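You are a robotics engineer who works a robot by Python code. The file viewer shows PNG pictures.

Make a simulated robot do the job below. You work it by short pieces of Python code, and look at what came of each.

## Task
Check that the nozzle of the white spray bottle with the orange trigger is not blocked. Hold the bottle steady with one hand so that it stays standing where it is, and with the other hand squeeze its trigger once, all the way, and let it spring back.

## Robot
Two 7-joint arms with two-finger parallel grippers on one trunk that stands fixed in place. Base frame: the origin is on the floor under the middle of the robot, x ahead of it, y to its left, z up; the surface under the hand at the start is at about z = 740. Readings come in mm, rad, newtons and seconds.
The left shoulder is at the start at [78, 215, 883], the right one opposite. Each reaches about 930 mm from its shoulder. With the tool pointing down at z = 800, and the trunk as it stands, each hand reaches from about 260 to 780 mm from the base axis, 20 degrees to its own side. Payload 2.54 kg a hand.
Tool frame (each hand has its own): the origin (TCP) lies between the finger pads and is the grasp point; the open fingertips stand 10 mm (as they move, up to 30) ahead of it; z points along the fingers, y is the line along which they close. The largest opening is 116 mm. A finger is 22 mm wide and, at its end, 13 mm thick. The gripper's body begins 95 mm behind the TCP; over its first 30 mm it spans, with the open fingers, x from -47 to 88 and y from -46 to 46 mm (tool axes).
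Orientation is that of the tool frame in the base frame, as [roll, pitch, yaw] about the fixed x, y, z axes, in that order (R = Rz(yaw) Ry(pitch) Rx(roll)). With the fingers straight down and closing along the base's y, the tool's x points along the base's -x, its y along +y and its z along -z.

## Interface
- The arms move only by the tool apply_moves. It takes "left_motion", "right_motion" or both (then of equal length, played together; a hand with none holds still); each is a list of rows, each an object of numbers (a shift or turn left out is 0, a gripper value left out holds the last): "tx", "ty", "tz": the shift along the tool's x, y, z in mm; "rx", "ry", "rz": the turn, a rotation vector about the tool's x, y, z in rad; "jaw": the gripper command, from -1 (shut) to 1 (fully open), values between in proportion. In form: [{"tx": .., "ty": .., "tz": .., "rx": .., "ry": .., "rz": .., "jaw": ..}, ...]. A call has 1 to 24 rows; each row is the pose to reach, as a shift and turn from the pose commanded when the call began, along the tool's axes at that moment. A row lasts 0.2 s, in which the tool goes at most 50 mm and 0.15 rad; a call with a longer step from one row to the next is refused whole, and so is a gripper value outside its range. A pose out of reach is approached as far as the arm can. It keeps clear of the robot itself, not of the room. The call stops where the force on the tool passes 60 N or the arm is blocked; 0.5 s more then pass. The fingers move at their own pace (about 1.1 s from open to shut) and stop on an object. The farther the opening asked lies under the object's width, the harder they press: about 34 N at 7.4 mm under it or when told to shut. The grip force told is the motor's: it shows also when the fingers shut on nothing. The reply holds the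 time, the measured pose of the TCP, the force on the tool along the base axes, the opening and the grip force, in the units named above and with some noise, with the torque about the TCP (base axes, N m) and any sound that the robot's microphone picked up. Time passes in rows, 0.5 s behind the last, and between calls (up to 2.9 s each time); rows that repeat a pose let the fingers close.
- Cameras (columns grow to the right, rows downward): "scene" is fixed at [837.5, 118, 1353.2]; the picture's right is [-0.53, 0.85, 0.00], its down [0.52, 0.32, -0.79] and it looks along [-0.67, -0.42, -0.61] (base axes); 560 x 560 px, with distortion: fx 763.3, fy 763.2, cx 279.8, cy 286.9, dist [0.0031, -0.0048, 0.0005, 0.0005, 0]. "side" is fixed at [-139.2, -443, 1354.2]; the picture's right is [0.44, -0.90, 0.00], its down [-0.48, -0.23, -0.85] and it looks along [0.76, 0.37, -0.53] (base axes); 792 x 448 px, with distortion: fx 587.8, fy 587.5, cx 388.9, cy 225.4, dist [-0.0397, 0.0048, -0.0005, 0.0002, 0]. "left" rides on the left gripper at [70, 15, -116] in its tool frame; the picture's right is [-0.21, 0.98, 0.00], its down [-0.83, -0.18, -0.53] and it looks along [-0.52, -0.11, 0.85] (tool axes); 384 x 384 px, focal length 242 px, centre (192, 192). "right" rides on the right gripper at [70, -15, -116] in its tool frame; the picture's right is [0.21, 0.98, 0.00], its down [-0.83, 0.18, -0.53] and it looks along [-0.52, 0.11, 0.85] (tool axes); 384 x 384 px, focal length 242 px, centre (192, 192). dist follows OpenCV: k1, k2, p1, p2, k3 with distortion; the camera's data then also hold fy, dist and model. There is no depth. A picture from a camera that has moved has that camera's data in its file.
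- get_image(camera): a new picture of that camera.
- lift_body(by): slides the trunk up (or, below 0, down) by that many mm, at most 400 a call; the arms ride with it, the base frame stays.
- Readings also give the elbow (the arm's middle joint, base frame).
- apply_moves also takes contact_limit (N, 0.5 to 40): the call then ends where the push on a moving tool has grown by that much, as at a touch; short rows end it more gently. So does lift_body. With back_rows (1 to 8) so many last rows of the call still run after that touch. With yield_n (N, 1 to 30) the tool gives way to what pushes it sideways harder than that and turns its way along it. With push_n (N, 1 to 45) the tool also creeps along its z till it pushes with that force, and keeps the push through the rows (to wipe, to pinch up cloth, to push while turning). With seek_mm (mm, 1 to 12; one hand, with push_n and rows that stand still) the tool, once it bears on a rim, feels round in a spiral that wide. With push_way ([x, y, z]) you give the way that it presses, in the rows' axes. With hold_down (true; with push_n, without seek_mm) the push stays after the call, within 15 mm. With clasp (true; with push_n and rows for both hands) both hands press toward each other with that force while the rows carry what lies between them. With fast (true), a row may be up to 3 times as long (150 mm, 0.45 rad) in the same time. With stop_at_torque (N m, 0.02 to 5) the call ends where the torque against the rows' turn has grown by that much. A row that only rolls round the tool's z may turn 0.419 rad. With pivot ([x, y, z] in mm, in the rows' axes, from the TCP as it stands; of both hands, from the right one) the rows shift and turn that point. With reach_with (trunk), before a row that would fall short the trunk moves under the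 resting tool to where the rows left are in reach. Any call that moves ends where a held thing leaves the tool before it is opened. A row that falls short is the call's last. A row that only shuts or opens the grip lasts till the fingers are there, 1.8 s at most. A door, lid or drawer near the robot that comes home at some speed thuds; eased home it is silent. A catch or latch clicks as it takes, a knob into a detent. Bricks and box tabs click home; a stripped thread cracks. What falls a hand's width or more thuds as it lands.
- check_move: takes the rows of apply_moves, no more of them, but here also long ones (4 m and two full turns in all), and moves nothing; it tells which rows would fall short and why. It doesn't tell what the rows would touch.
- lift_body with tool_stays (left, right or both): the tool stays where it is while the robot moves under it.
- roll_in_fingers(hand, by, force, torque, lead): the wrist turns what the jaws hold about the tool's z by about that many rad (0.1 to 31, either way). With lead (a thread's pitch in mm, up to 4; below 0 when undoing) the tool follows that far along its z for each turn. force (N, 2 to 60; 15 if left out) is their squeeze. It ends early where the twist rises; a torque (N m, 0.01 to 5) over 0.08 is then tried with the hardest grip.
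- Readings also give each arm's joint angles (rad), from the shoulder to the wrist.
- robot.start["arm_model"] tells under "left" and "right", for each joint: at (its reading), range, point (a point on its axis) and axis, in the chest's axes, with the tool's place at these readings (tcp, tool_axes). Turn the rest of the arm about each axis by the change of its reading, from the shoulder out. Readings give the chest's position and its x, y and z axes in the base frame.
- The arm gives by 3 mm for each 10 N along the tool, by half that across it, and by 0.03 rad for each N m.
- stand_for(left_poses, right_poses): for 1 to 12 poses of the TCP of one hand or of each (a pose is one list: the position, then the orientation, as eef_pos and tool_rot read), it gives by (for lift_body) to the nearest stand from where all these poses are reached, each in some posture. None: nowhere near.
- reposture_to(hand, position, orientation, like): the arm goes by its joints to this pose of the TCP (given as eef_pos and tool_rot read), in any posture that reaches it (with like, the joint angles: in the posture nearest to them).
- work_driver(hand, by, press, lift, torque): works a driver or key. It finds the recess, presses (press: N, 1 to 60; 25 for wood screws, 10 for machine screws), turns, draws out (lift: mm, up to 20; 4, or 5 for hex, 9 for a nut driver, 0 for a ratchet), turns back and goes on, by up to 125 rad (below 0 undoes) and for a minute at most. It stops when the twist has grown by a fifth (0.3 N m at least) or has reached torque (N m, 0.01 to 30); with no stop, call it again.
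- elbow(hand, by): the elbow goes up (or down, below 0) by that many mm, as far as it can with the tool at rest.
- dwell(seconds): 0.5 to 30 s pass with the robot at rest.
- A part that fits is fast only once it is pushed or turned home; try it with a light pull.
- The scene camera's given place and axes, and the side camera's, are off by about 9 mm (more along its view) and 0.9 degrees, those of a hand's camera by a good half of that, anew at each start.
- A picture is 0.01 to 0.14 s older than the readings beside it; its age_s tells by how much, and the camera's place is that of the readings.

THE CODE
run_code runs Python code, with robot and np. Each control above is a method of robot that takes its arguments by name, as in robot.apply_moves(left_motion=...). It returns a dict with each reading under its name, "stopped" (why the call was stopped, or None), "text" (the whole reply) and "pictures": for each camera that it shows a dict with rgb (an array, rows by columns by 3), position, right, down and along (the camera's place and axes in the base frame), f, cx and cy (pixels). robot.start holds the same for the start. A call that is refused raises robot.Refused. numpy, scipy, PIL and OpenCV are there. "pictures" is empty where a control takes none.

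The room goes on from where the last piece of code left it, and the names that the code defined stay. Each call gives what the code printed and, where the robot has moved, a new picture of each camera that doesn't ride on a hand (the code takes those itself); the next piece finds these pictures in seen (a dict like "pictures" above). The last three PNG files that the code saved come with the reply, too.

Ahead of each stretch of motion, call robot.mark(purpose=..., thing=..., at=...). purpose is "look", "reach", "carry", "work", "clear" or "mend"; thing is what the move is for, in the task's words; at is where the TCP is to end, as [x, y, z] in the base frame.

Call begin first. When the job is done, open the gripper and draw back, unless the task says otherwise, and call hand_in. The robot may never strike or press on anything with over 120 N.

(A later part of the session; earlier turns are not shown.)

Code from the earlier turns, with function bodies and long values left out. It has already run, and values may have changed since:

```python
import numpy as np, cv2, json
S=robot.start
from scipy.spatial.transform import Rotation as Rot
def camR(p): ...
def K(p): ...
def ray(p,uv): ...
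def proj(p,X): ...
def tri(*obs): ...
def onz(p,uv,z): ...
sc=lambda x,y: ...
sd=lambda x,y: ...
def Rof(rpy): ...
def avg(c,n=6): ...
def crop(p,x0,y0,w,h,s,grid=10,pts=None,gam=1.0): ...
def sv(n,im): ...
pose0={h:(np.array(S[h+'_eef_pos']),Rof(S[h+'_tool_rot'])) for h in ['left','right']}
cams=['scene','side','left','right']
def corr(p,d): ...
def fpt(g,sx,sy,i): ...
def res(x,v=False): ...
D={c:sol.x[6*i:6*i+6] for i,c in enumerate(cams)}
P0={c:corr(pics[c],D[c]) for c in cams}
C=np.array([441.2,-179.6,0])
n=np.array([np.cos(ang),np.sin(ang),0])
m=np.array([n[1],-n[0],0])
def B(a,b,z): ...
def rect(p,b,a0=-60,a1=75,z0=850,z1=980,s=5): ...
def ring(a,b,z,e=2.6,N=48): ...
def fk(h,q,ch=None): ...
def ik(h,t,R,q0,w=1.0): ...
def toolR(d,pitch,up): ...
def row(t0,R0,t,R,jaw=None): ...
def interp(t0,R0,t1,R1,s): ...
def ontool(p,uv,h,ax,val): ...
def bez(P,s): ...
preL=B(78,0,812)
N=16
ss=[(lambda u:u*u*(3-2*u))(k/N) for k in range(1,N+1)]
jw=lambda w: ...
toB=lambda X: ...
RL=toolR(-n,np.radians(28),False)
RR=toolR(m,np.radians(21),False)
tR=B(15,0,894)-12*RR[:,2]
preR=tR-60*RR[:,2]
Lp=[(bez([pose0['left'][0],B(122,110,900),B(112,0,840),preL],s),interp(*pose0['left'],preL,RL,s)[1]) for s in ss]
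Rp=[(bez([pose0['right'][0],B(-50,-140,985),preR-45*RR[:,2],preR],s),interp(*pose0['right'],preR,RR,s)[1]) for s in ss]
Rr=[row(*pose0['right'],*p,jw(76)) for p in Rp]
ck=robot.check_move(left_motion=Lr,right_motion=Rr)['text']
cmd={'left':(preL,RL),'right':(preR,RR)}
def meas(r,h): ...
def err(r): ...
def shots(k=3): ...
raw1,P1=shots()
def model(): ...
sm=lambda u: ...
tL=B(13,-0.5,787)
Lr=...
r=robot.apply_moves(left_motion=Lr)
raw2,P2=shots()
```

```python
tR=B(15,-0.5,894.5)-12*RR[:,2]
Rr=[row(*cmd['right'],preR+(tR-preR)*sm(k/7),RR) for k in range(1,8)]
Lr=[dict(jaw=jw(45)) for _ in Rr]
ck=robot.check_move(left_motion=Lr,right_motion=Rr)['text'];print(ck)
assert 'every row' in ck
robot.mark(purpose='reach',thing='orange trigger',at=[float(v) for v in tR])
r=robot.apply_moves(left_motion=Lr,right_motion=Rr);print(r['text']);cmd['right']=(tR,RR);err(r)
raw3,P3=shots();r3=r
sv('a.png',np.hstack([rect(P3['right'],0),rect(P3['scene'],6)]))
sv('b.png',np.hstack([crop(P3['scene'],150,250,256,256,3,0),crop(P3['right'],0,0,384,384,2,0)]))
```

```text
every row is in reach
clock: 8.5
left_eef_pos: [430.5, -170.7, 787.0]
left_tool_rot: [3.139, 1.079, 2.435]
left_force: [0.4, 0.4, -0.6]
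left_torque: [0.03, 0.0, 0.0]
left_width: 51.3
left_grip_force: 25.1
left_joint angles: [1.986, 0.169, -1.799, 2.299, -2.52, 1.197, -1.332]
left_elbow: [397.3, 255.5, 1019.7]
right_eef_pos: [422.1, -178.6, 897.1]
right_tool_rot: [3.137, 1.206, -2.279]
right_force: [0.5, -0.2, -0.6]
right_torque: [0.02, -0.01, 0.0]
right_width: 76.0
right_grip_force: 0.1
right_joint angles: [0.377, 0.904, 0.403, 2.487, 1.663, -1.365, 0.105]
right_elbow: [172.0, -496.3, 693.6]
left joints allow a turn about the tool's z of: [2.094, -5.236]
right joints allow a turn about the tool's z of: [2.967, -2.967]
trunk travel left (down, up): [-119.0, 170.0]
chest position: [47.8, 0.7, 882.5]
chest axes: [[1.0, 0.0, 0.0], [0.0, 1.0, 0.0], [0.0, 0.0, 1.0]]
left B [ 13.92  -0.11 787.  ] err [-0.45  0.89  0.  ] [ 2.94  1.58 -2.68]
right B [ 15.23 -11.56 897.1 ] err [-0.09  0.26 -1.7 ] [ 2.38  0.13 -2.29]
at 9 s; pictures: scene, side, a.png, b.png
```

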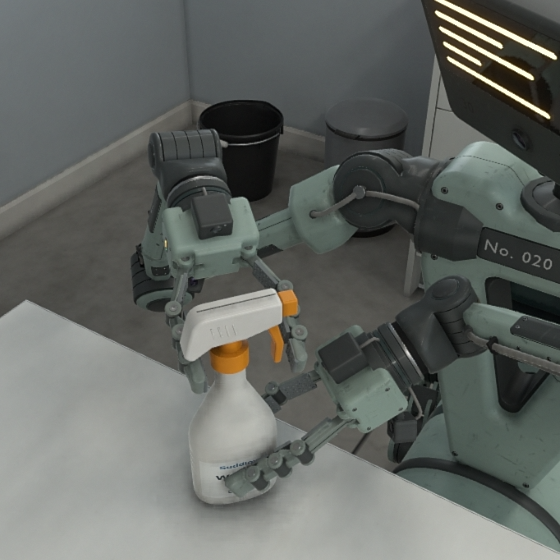

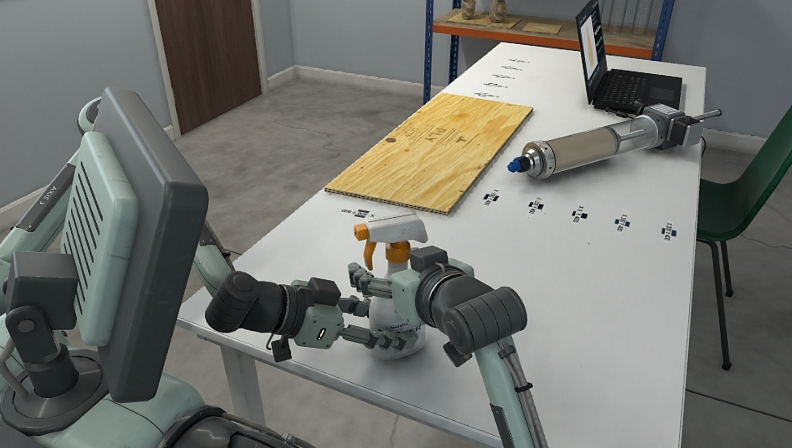

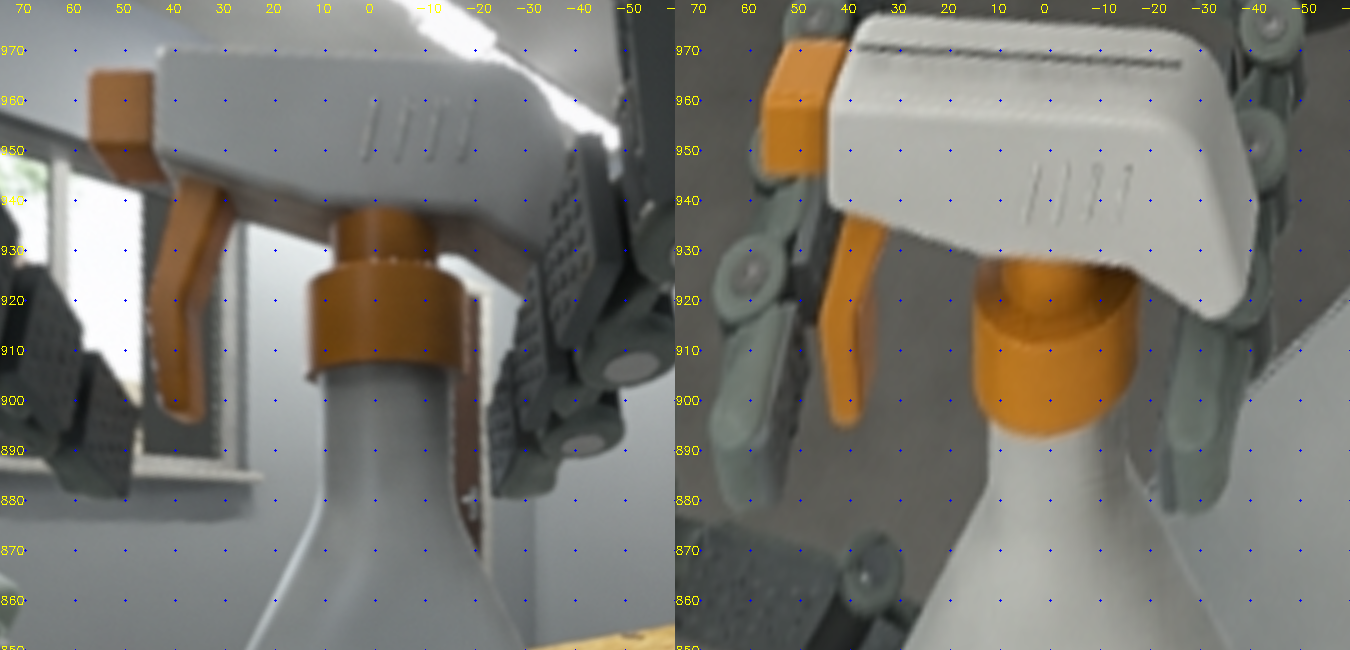

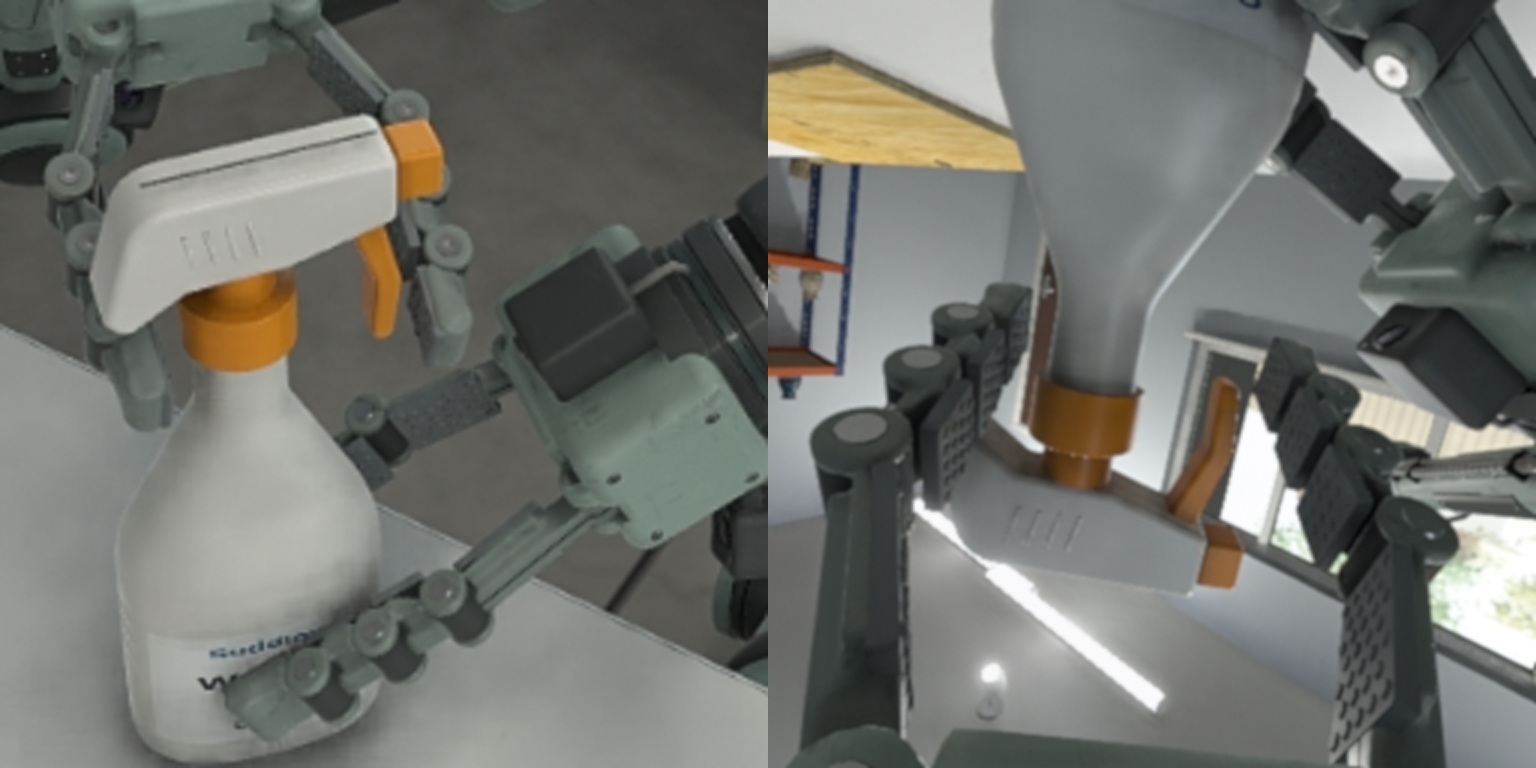

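```python
def tRa(a,z=896.3,dep=13): return B(a,-0.5,z)-dep*RR[:,2]
seq=[(14.2,895.5,68),(13.3,896.3,62),(13.0,896.3,57),(12.0,896.3,53),(10.4,896.3,49),(8.8,896.3,45),(7.5,896.3,45)]
Rr=[row(*cmd['right'],tRa(a,z),RR,jw(w)) for a,z,w in seq]
robot.mark(purpose='work',thing='orange trigger',at=[float(v) for v in tRa(7.5)])
r=robot.apply_moves(right_motion=Rr);print(r['text']);cmd['right']=(tRa(7.5),RR);err(r)
raw4,P4=shots(1);r4=r
sv('a.png',np.hstack([rect(P4['right'],0),rect(P4['scene'],6)]))
sv('b.png',np.hstack([crop(P4['scene'],150,250,256,256,3,0),crop(P4['right'],0,0,384,384,2,0)]))
```

```text
clock: 10.6
left_eef_pos: [430.1, -170.3, 787.1]
left_tool_rot: [3.138, 1.075, 2.435]
left_force: [-1.3, 1.9, 0.4]
left_torque: [0.01, 0.15, 0.01]
left_width: 51.3
left_grip_force: 25.8
left_joint angles: [1.988, 0.171, -1.798, 2.299, -2.512, 1.196, -1.333]
left_elbow: [399.0, 256.5, 1019.8]
right_eef_pos: [425.1, -185.0, 900.5]
right_tool_rot: [-3.118, 1.203, -2.252]
right_force: [0.0, -0.4, 0.3]
right_torque: [-0.11, -0.21, -0.01]
right_width: 49.9
right_grip_force: 19.4
right_joint angles: [0.389, 0.915, 0.401, 2.466, 1.674, -1.368, 0.086]
right_elbow: [176.6, -495.1, 698.5]
right joints allow a turn about the tool's z of: [2.967, -2.967]
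trunk travel left (down, up): [-119.0, 170.0]
chest position: [47.8, 0.8, 882.4]
chest axes: [[1.0, 0.0, 0.0], [0.0, 1.0, -0.0001], [0.0, 0.0001, 1.0]]
heard: click
left B [ 14.48  -0.06 787.1 ] err [-0.85  1.29  0.1 ] [ 5.89  4.32 -1.8 ]
right B [  8.81 -14.52 900.5 ] err [-2.22 -0.59 -0.46] [-6.38 -5.71 -1.6 ]
at 11 s; pictures: scene, side, a.png, b.png
```

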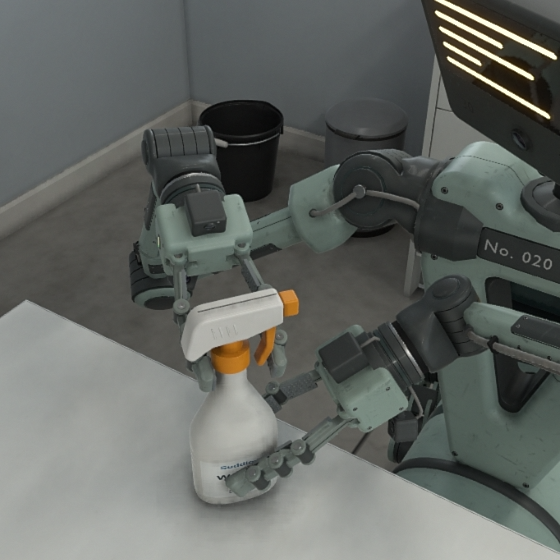

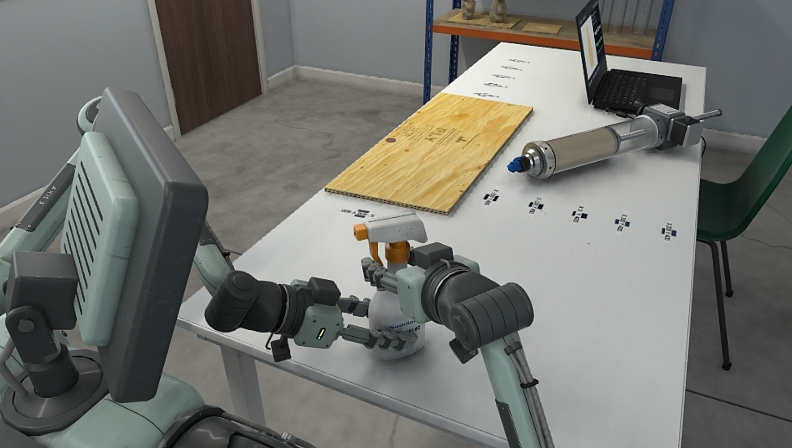

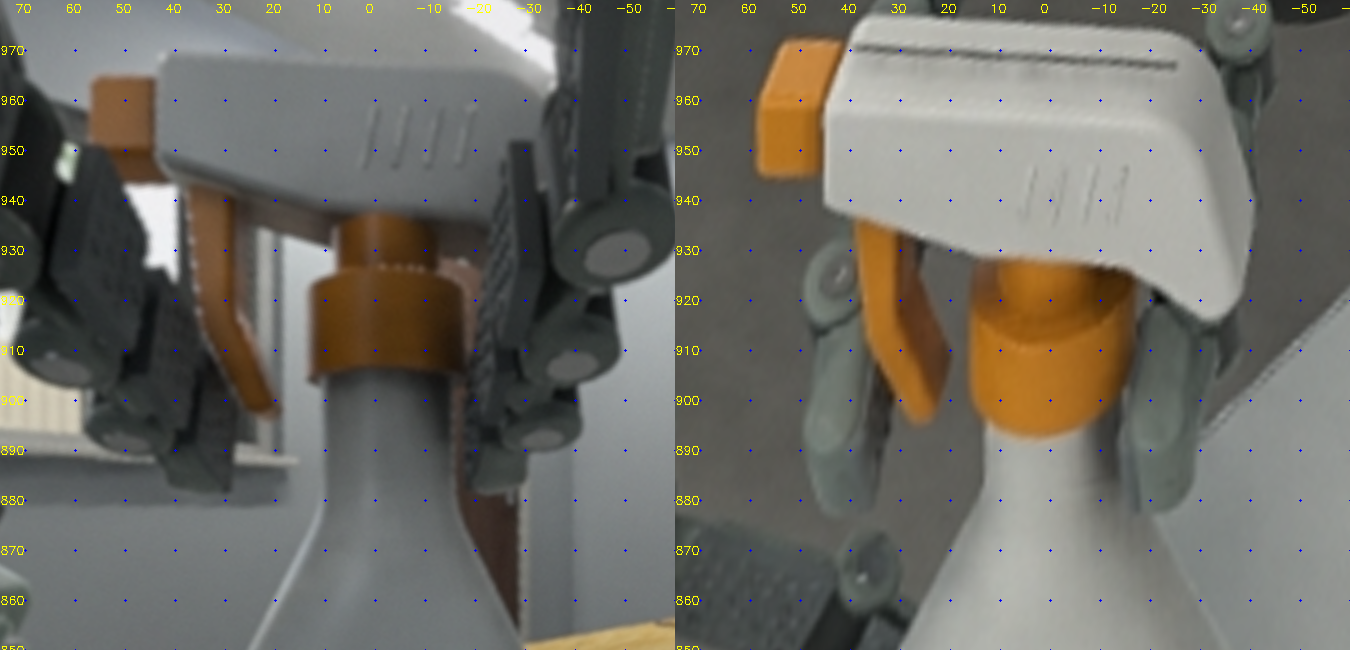

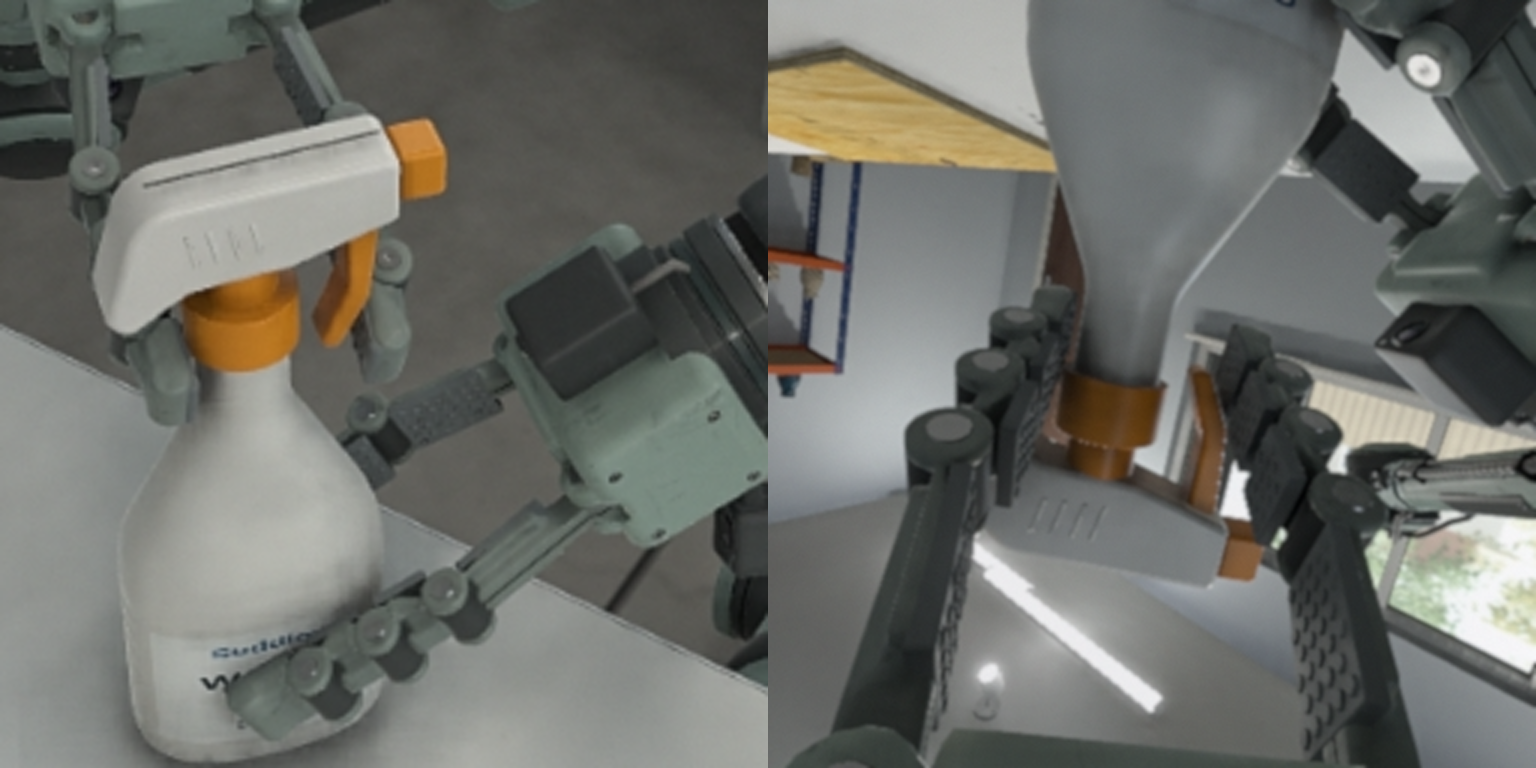

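```python
Rr=[row(*cmd['right'],tRa(7.0),RR,jw(41.5))]*2
robot.mark(purpose='work',thing='orange trigger',at=[float(v) for v in tRa(7.0)])
r=robot.apply_moves(right_motion=Rr);print(r['text']);cmd['right']=(tRa(7.0),RR);err(r)
raw5,P5=shots(1);r5=r
sv('a.png',np.hstack([rect(P5['right'],0),rect(P5['scene'],6)]))
```

```text
clock: 11.2
left_eef_pos: [430.4, -170.5, 787.3]
left_tool_rot: [-3.141, 1.076, 2.441]
left_force: [-0.6, 0.1, 0.7]
left_torque: [0.01, 0.13, 0.01]
left_width: 51.3
left_grip_force: 25.5
left_joint angles: [1.986, 0.171, -1.798, 2.297, -2.515, 1.196, -1.332]
left_elbow: [400.8, 254.3, 1020.8]
right_eef_pos: [427.4, -185.3, 901.4]
right_tool_rot: [-3.111, 1.206, -2.249]
right_force: [-0.7, -1.3, 0.1]
right_torque: [-0.23, -0.26, -0.05]
right_width: 49.6
right_grip_force: 31.6
right_joint angles: [0.387, 0.913, 0.4, 2.463, 1.669, -1.367, 0.08]
right_elbow: [174.2, -495.0, 694.6]
right joints allow a turn about the tool's z of: [2.967, -2.967]
trunk travel left (down, up): [-119.0, 170.0]
chest position: [47.8, 0.7, 882.5]
chest axes: [[1.0, 0.0, 0.0001], [0.0, 1.0, 0.0], [-0.0001, 0.0, 1.0]]
left B [ 14.12  -0.02 787.3 ] err [-0.55  1.09  0.3 ] [3.72 4.84 0.51]
right B [  6.86 -13.26 901.4 ] err [-0.3  -0.57  0.44] [-5.63 -9.53 -5.15]
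at 11 s; pictures: scene, side, a.png
```

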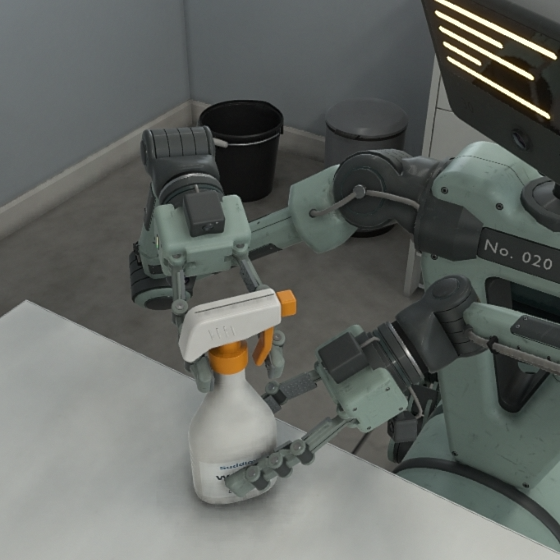

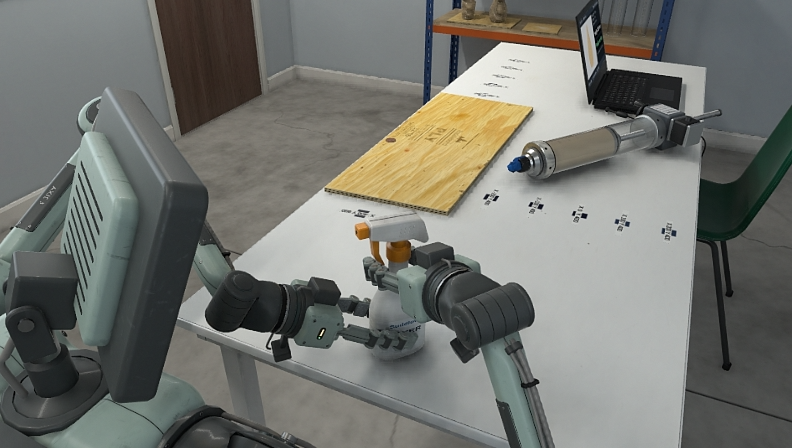

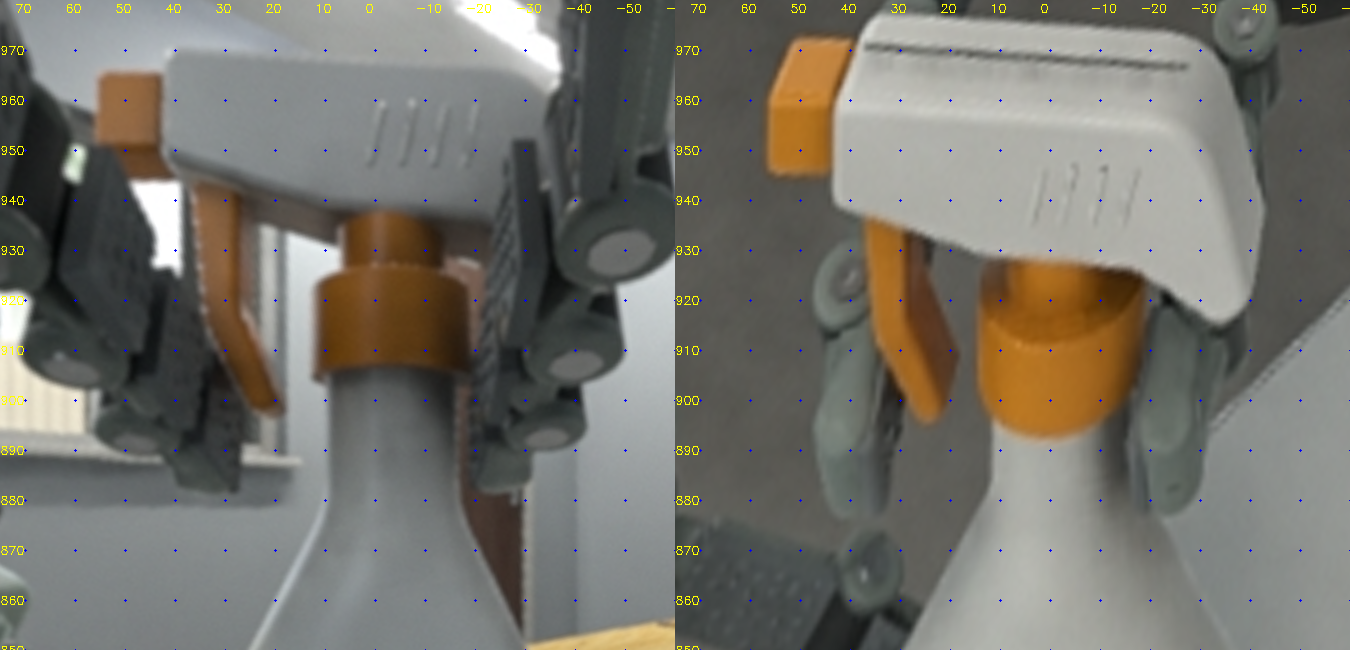

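```python
seq=[(7.2,48),(8.3,53),(10.5,58),(12.5,64),(13.5,72),(14.5,78)]
Rr=[row(*cmd['right'],tRa(a),RR,jw(w)) for a,w in seq]
robot.mark(purpose='work',thing='orange trigger',at=[float(v) for v in tRa(14.5)])
r=robot.apply_moves(right_motion=Rr);print(r['text']);cmd['right']=(tRa(14.5),RR);err(r)
raw6,P6=shots(1);r6=r
sv('a.png',np.hstack([rect(P6['right'],0),rect(P6['scene'],6)]))
```

```text
clock: 13.1
left_eef_pos: [430.2, -170.6, 787.0]
left_tool_rot: [3.135, 1.079, 2.435]
left_force: [-0.7, 0.0, 0.2]
left_torque: [-0.03, -0.04, -0.02]
left_width: 51.3
left_grip_force: 25.8
left_joint angles: [1.986, 0.169, -1.799, 2.299, -2.52, 1.197, -1.332]
left_elbow: [400.8, 254.3, 1020.8]
right_eef_pos: [421.6, -181.3, 901.2]
right_tool_rot: [-3.134, 1.208, -2.269]
right_force: [0.7, 0.2, -0.7]
right_torque: [-0.02, 0.01, 0.01]
right_width: 77.9
right_grip_force: 0.0
right_joint angles: [0.386, 0.913, 0.403, 2.485, 1.669, -1.363, 0.11]
right_elbow: [172.4, -496.6, 698.2]
right joints allow a turn about the tool's z of: [2.967, -3.142]
trunk travel left (down, up): [-119.0, 170.0]
chest position: [47.8, 0.7, 882.5]
chest axes: [[1.0, 0.0, 0.0001], [0.0, 1.0, 0.0], [-0.0001, 0.0, 1.0]]
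left B [ 14.21  -0.23 787.  ] err [-0.75  0.99  0.  ] [4.38 0.36 0.85]
right B [ 13.87 -13.95 901.2 ] err [-0.37 -1.41  0.24] [ 1.1  -4.47 -3.67]
at 13 s; pictures: scene, side, a.png
```

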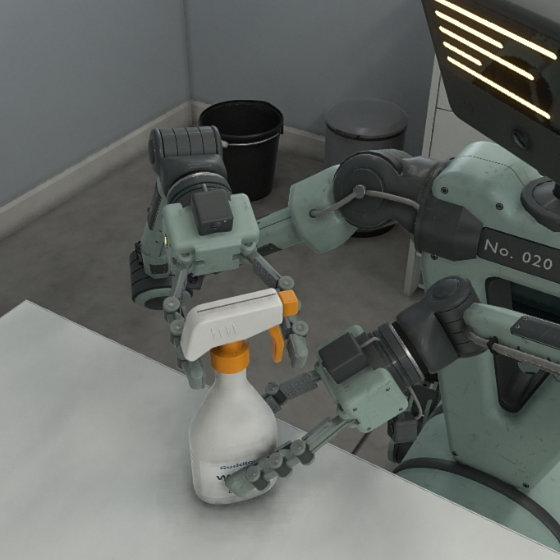

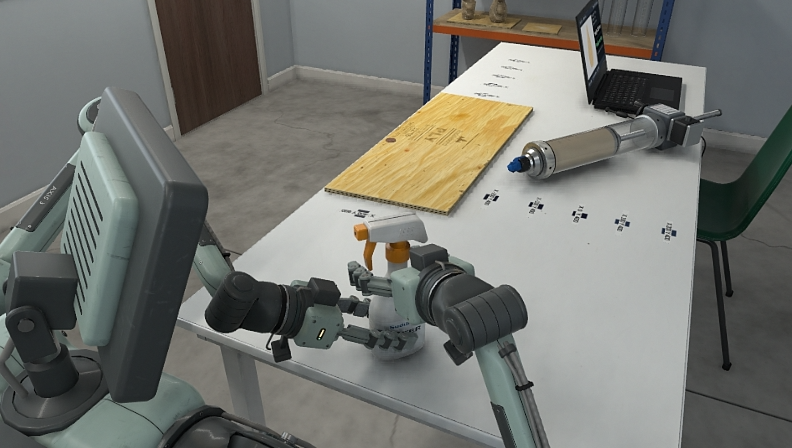

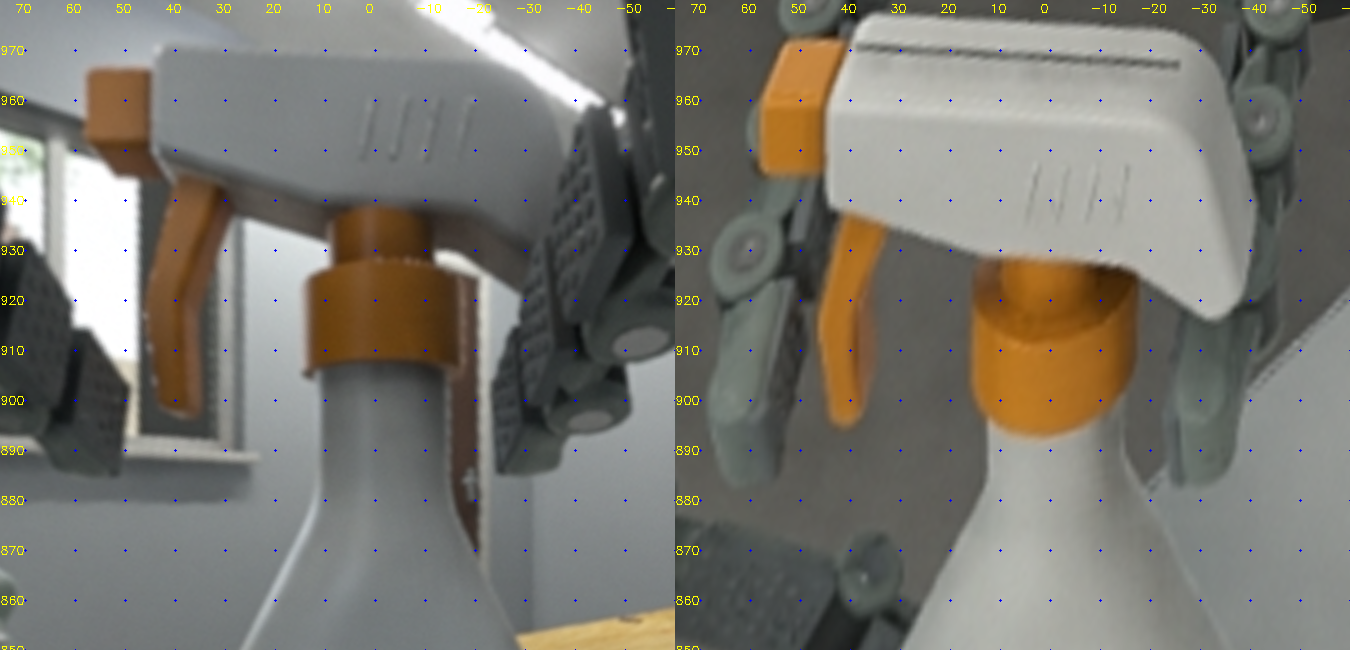

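```python
t0R=cmd['right'][0];endR=t0R-135*RR[:,2]
endL=B(118,0,862);RLe=toolR(-n,np.radians(42),False)
NN=14;Rr=[];Lr=[]
for k in range(1,NN+1):
    s=sm(min(k/9,1));Rr.append(row(*cmd['right'],t0R+(endR-t0R)*s,RR,1 if k>=5 else None))
    s=sm(max(k-6,0)/8)
    t=bez([tL,B(70,-0.5,812),endL],s);R=interp(tL,RL,endL,RLe,s*s)[1]
    Lr.append(row(*cmd['left'],t,R,1 if k>=3 else None))
ck=robot.check_move(left_motion=Lr,right_motion=Rr)['text'];print(ck)
assert 'every row' in ck
robot.mark(purpose='clear',thing='white spray bottle',at=[float(v) for v in endL])
r=robot.apply_moves(left_motion=Lr,right_motion=Rr);print(r['text']);cmd={'left':(endL,RLe),'right':(endR,RR)};err(r)
raw7,P7=shots(2)
sv('a.png',np.hstack([crop(P0['scene'],165,275,150,240,4,0),crop(P7['scene'],165,275,150,240,4,0)]))
sv('b.png',np.hstack([crop(P7['left'],0,0,384,384,2,0),crop(P7['right'],0,0,384,384,2,0)]))
```

```text
left hand would fall short: row 13, 14 (row 13: the arm would meet the robot's body; short by 4.0 mm and 0.017 rad; the last pose is in reach with the trunk moved by 50.0 mm; with reach_with the robot looks for a place from which the rows are in reach)
Traceback (most recent call last):
  File "code14", line 11, in <module>
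    assert 'every row' in ck
           ^^^^^^^^^^^^^^^^^
AssertionError
at 13 s; pictures: scene, side
```

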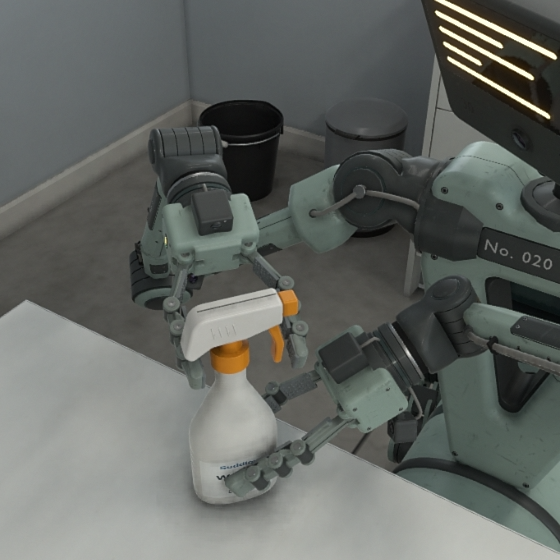

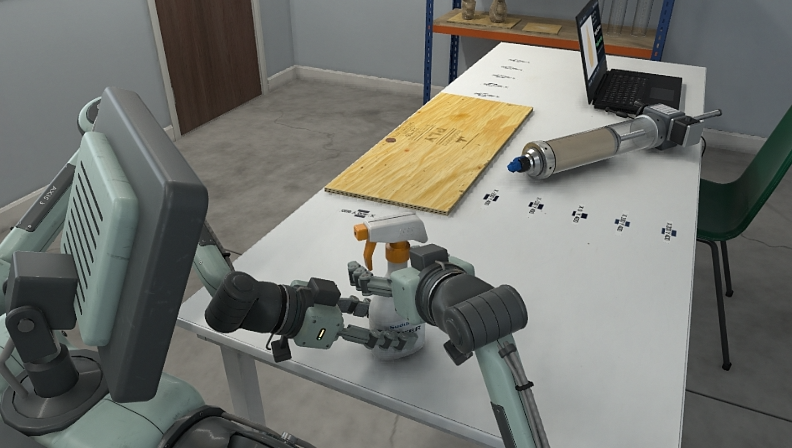

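```python
endL=B(122,25,850);RLe=toolR(-n,np.radians(58),False)
NN=15;Rr=[];Lr=[]
for k in range(1,NN+1):
    s=sm(min(k/9,1));Rr.append(row(*cmd['right'],t0R+(endR-t0R)*s,RR,1 if k>=5 else None))
    s=sm(max(k-6,0)/9)
    t=bez([tL,B(72,-0.5,812),endL],s);R=interp(tL,RL,endL,RLe,s**1.5)[1]
    Lr.append(row(*cmd['left'],t,R,1 if k>=3 else None))
ck=robot.check_move(left_motion=Lr,right_motion=Rr)['text'];print(ck)
assert 'every row' in ck
robot.mark(purpose='clear',thing='white spray bottle',at=[float(v) for v in endL])
r=robot.apply_moves(left_motion=Lr,right_motion=Rr);print(r['text']);cmd={'left':(endL,RLe),'right':(endR,RR)};err(r)
raw7,P7=shots(2)
sv('a.png',np.hstack([crop(P0['scene'],165,275,150,240,4,0),crop(P7['scene'],165,275,150,240,4,0)]))
sv('b.png',np.hstack([crop(P7['left'],0,0,384,384,2,0),crop(P7['right'],0,0,384,384,2,0)]))
```

```text
every row is in reach
clock: 16.7
left_eef_pos: [364.8, -81.0, 851.2]
left_tool_rot: [-3.14, 0.558, 2.435]
left_force: [0.1, 0.0, 0.7]
left_torque: [-0.01, 0.0, 0.02]
left_width: 116.2
left_grip_force: 0.1
left_joint angles: [2.232, 0.396, -1.524, 2.25, -1.436, 1.208, -1.892]
left_elbow: [340.7, 332.4, 1083.8]
right_eef_pos: [340.2, -277.5, 949.3]
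right_tool_rot: [-3.137, 1.203, -2.266]
right_force: [0.8, -0.2, -0.1]
right_torque: [0.02, 0.02, -0.03]
right_width: 116.3
right_grip_force: 0.1
right_joint angles: [0.361, 0.922, 0.916, 2.358, 2.065, -1.703, 0.073]
right_elbow: [162.7, -502.8, 701.1]
left joints allow a turn about the tool's z of: [1.047, -5.061]
right joints allow a turn about the tool's z of: [3.142, -3.142]
trunk travel left (down, up): [-119.0, 170.0]
chest position: [47.8, 0.7, 882.2]
chest axes: [[1.0, 0.0, -0.0001], [0.0, 1.0, 0.0], [0.0001, 0.0, 1.0]]
left B [122.   26.  851.2] err [0.65 0.76 1.2 ] [-0.7   1.26 -5.81]
right B [  13.95 -139.97  949.3 ] err [-0.42 -1.34 -0.04] [-2.04 -0.44  2.13]
at 17 s; pictures: scene, side, a.png, b.png
```

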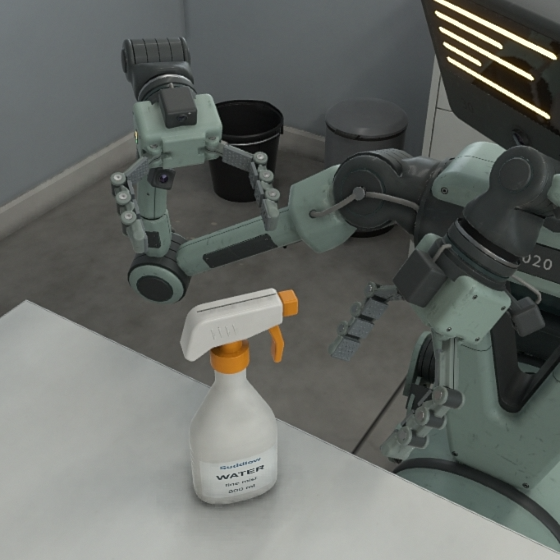

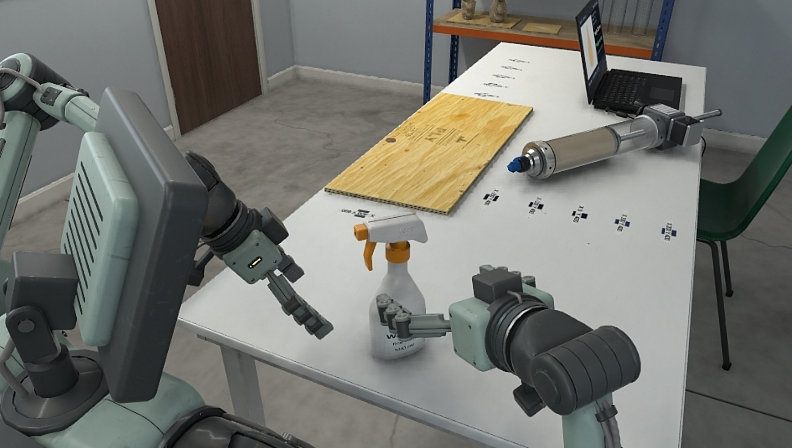

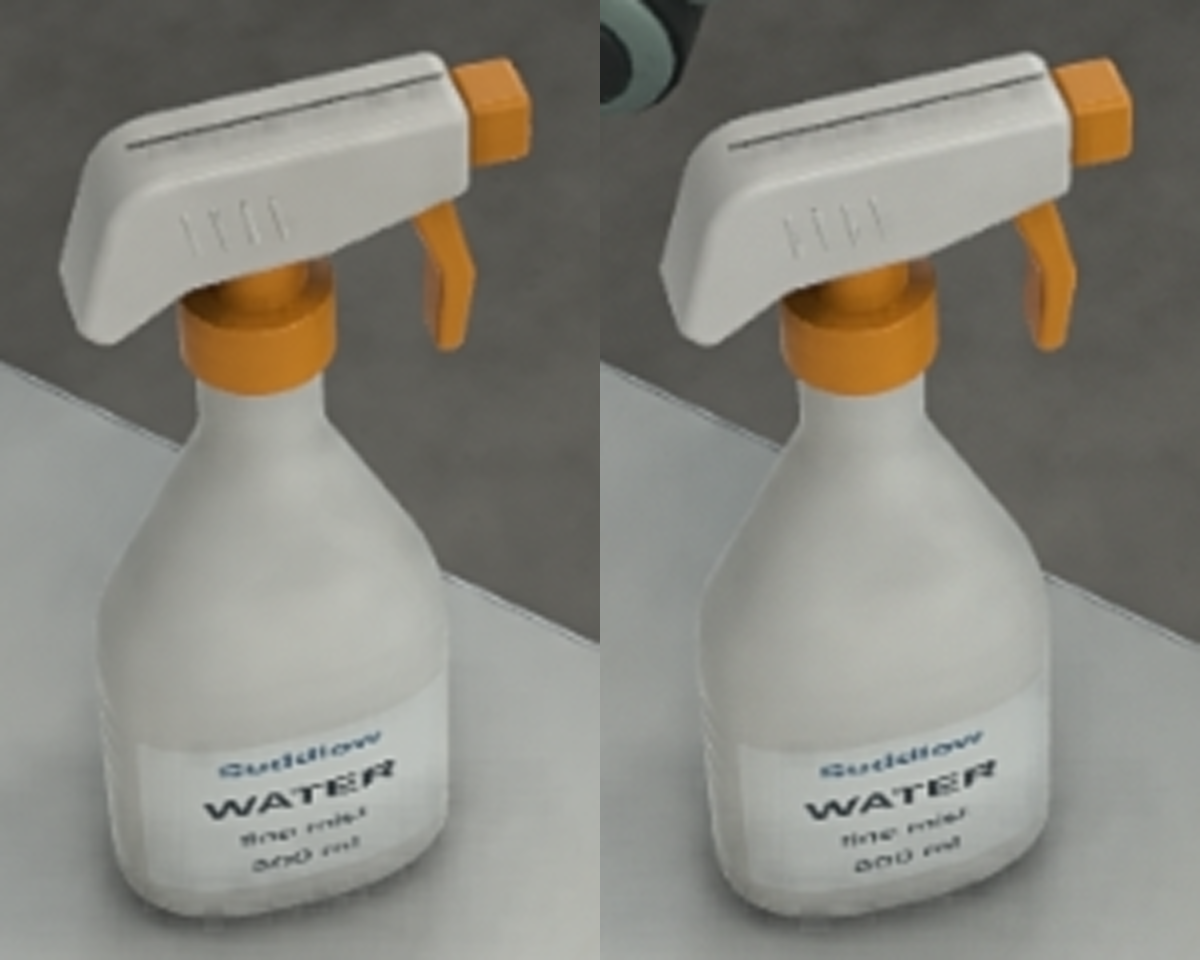

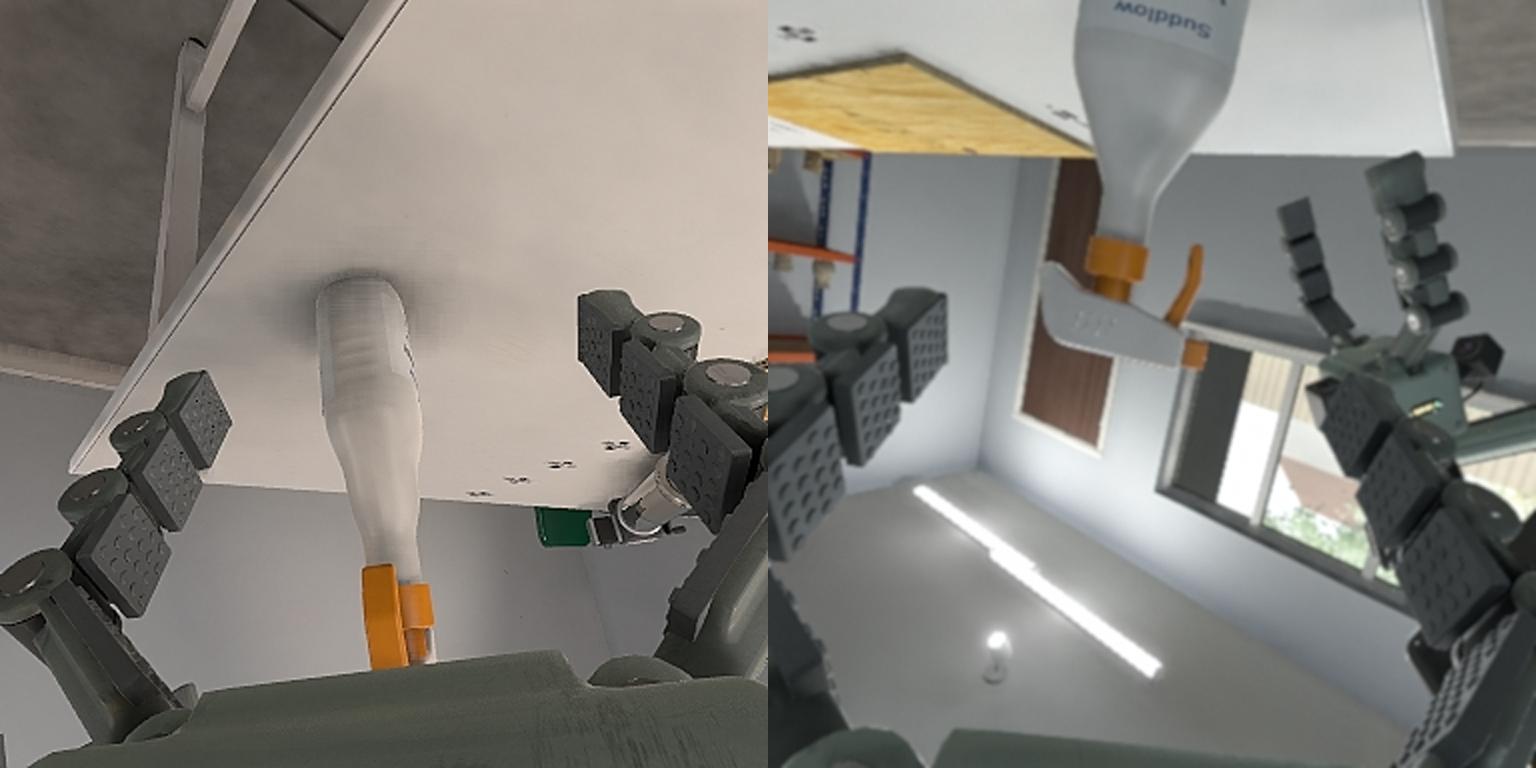

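Request:
hand_in()

```text
Handed in.
```

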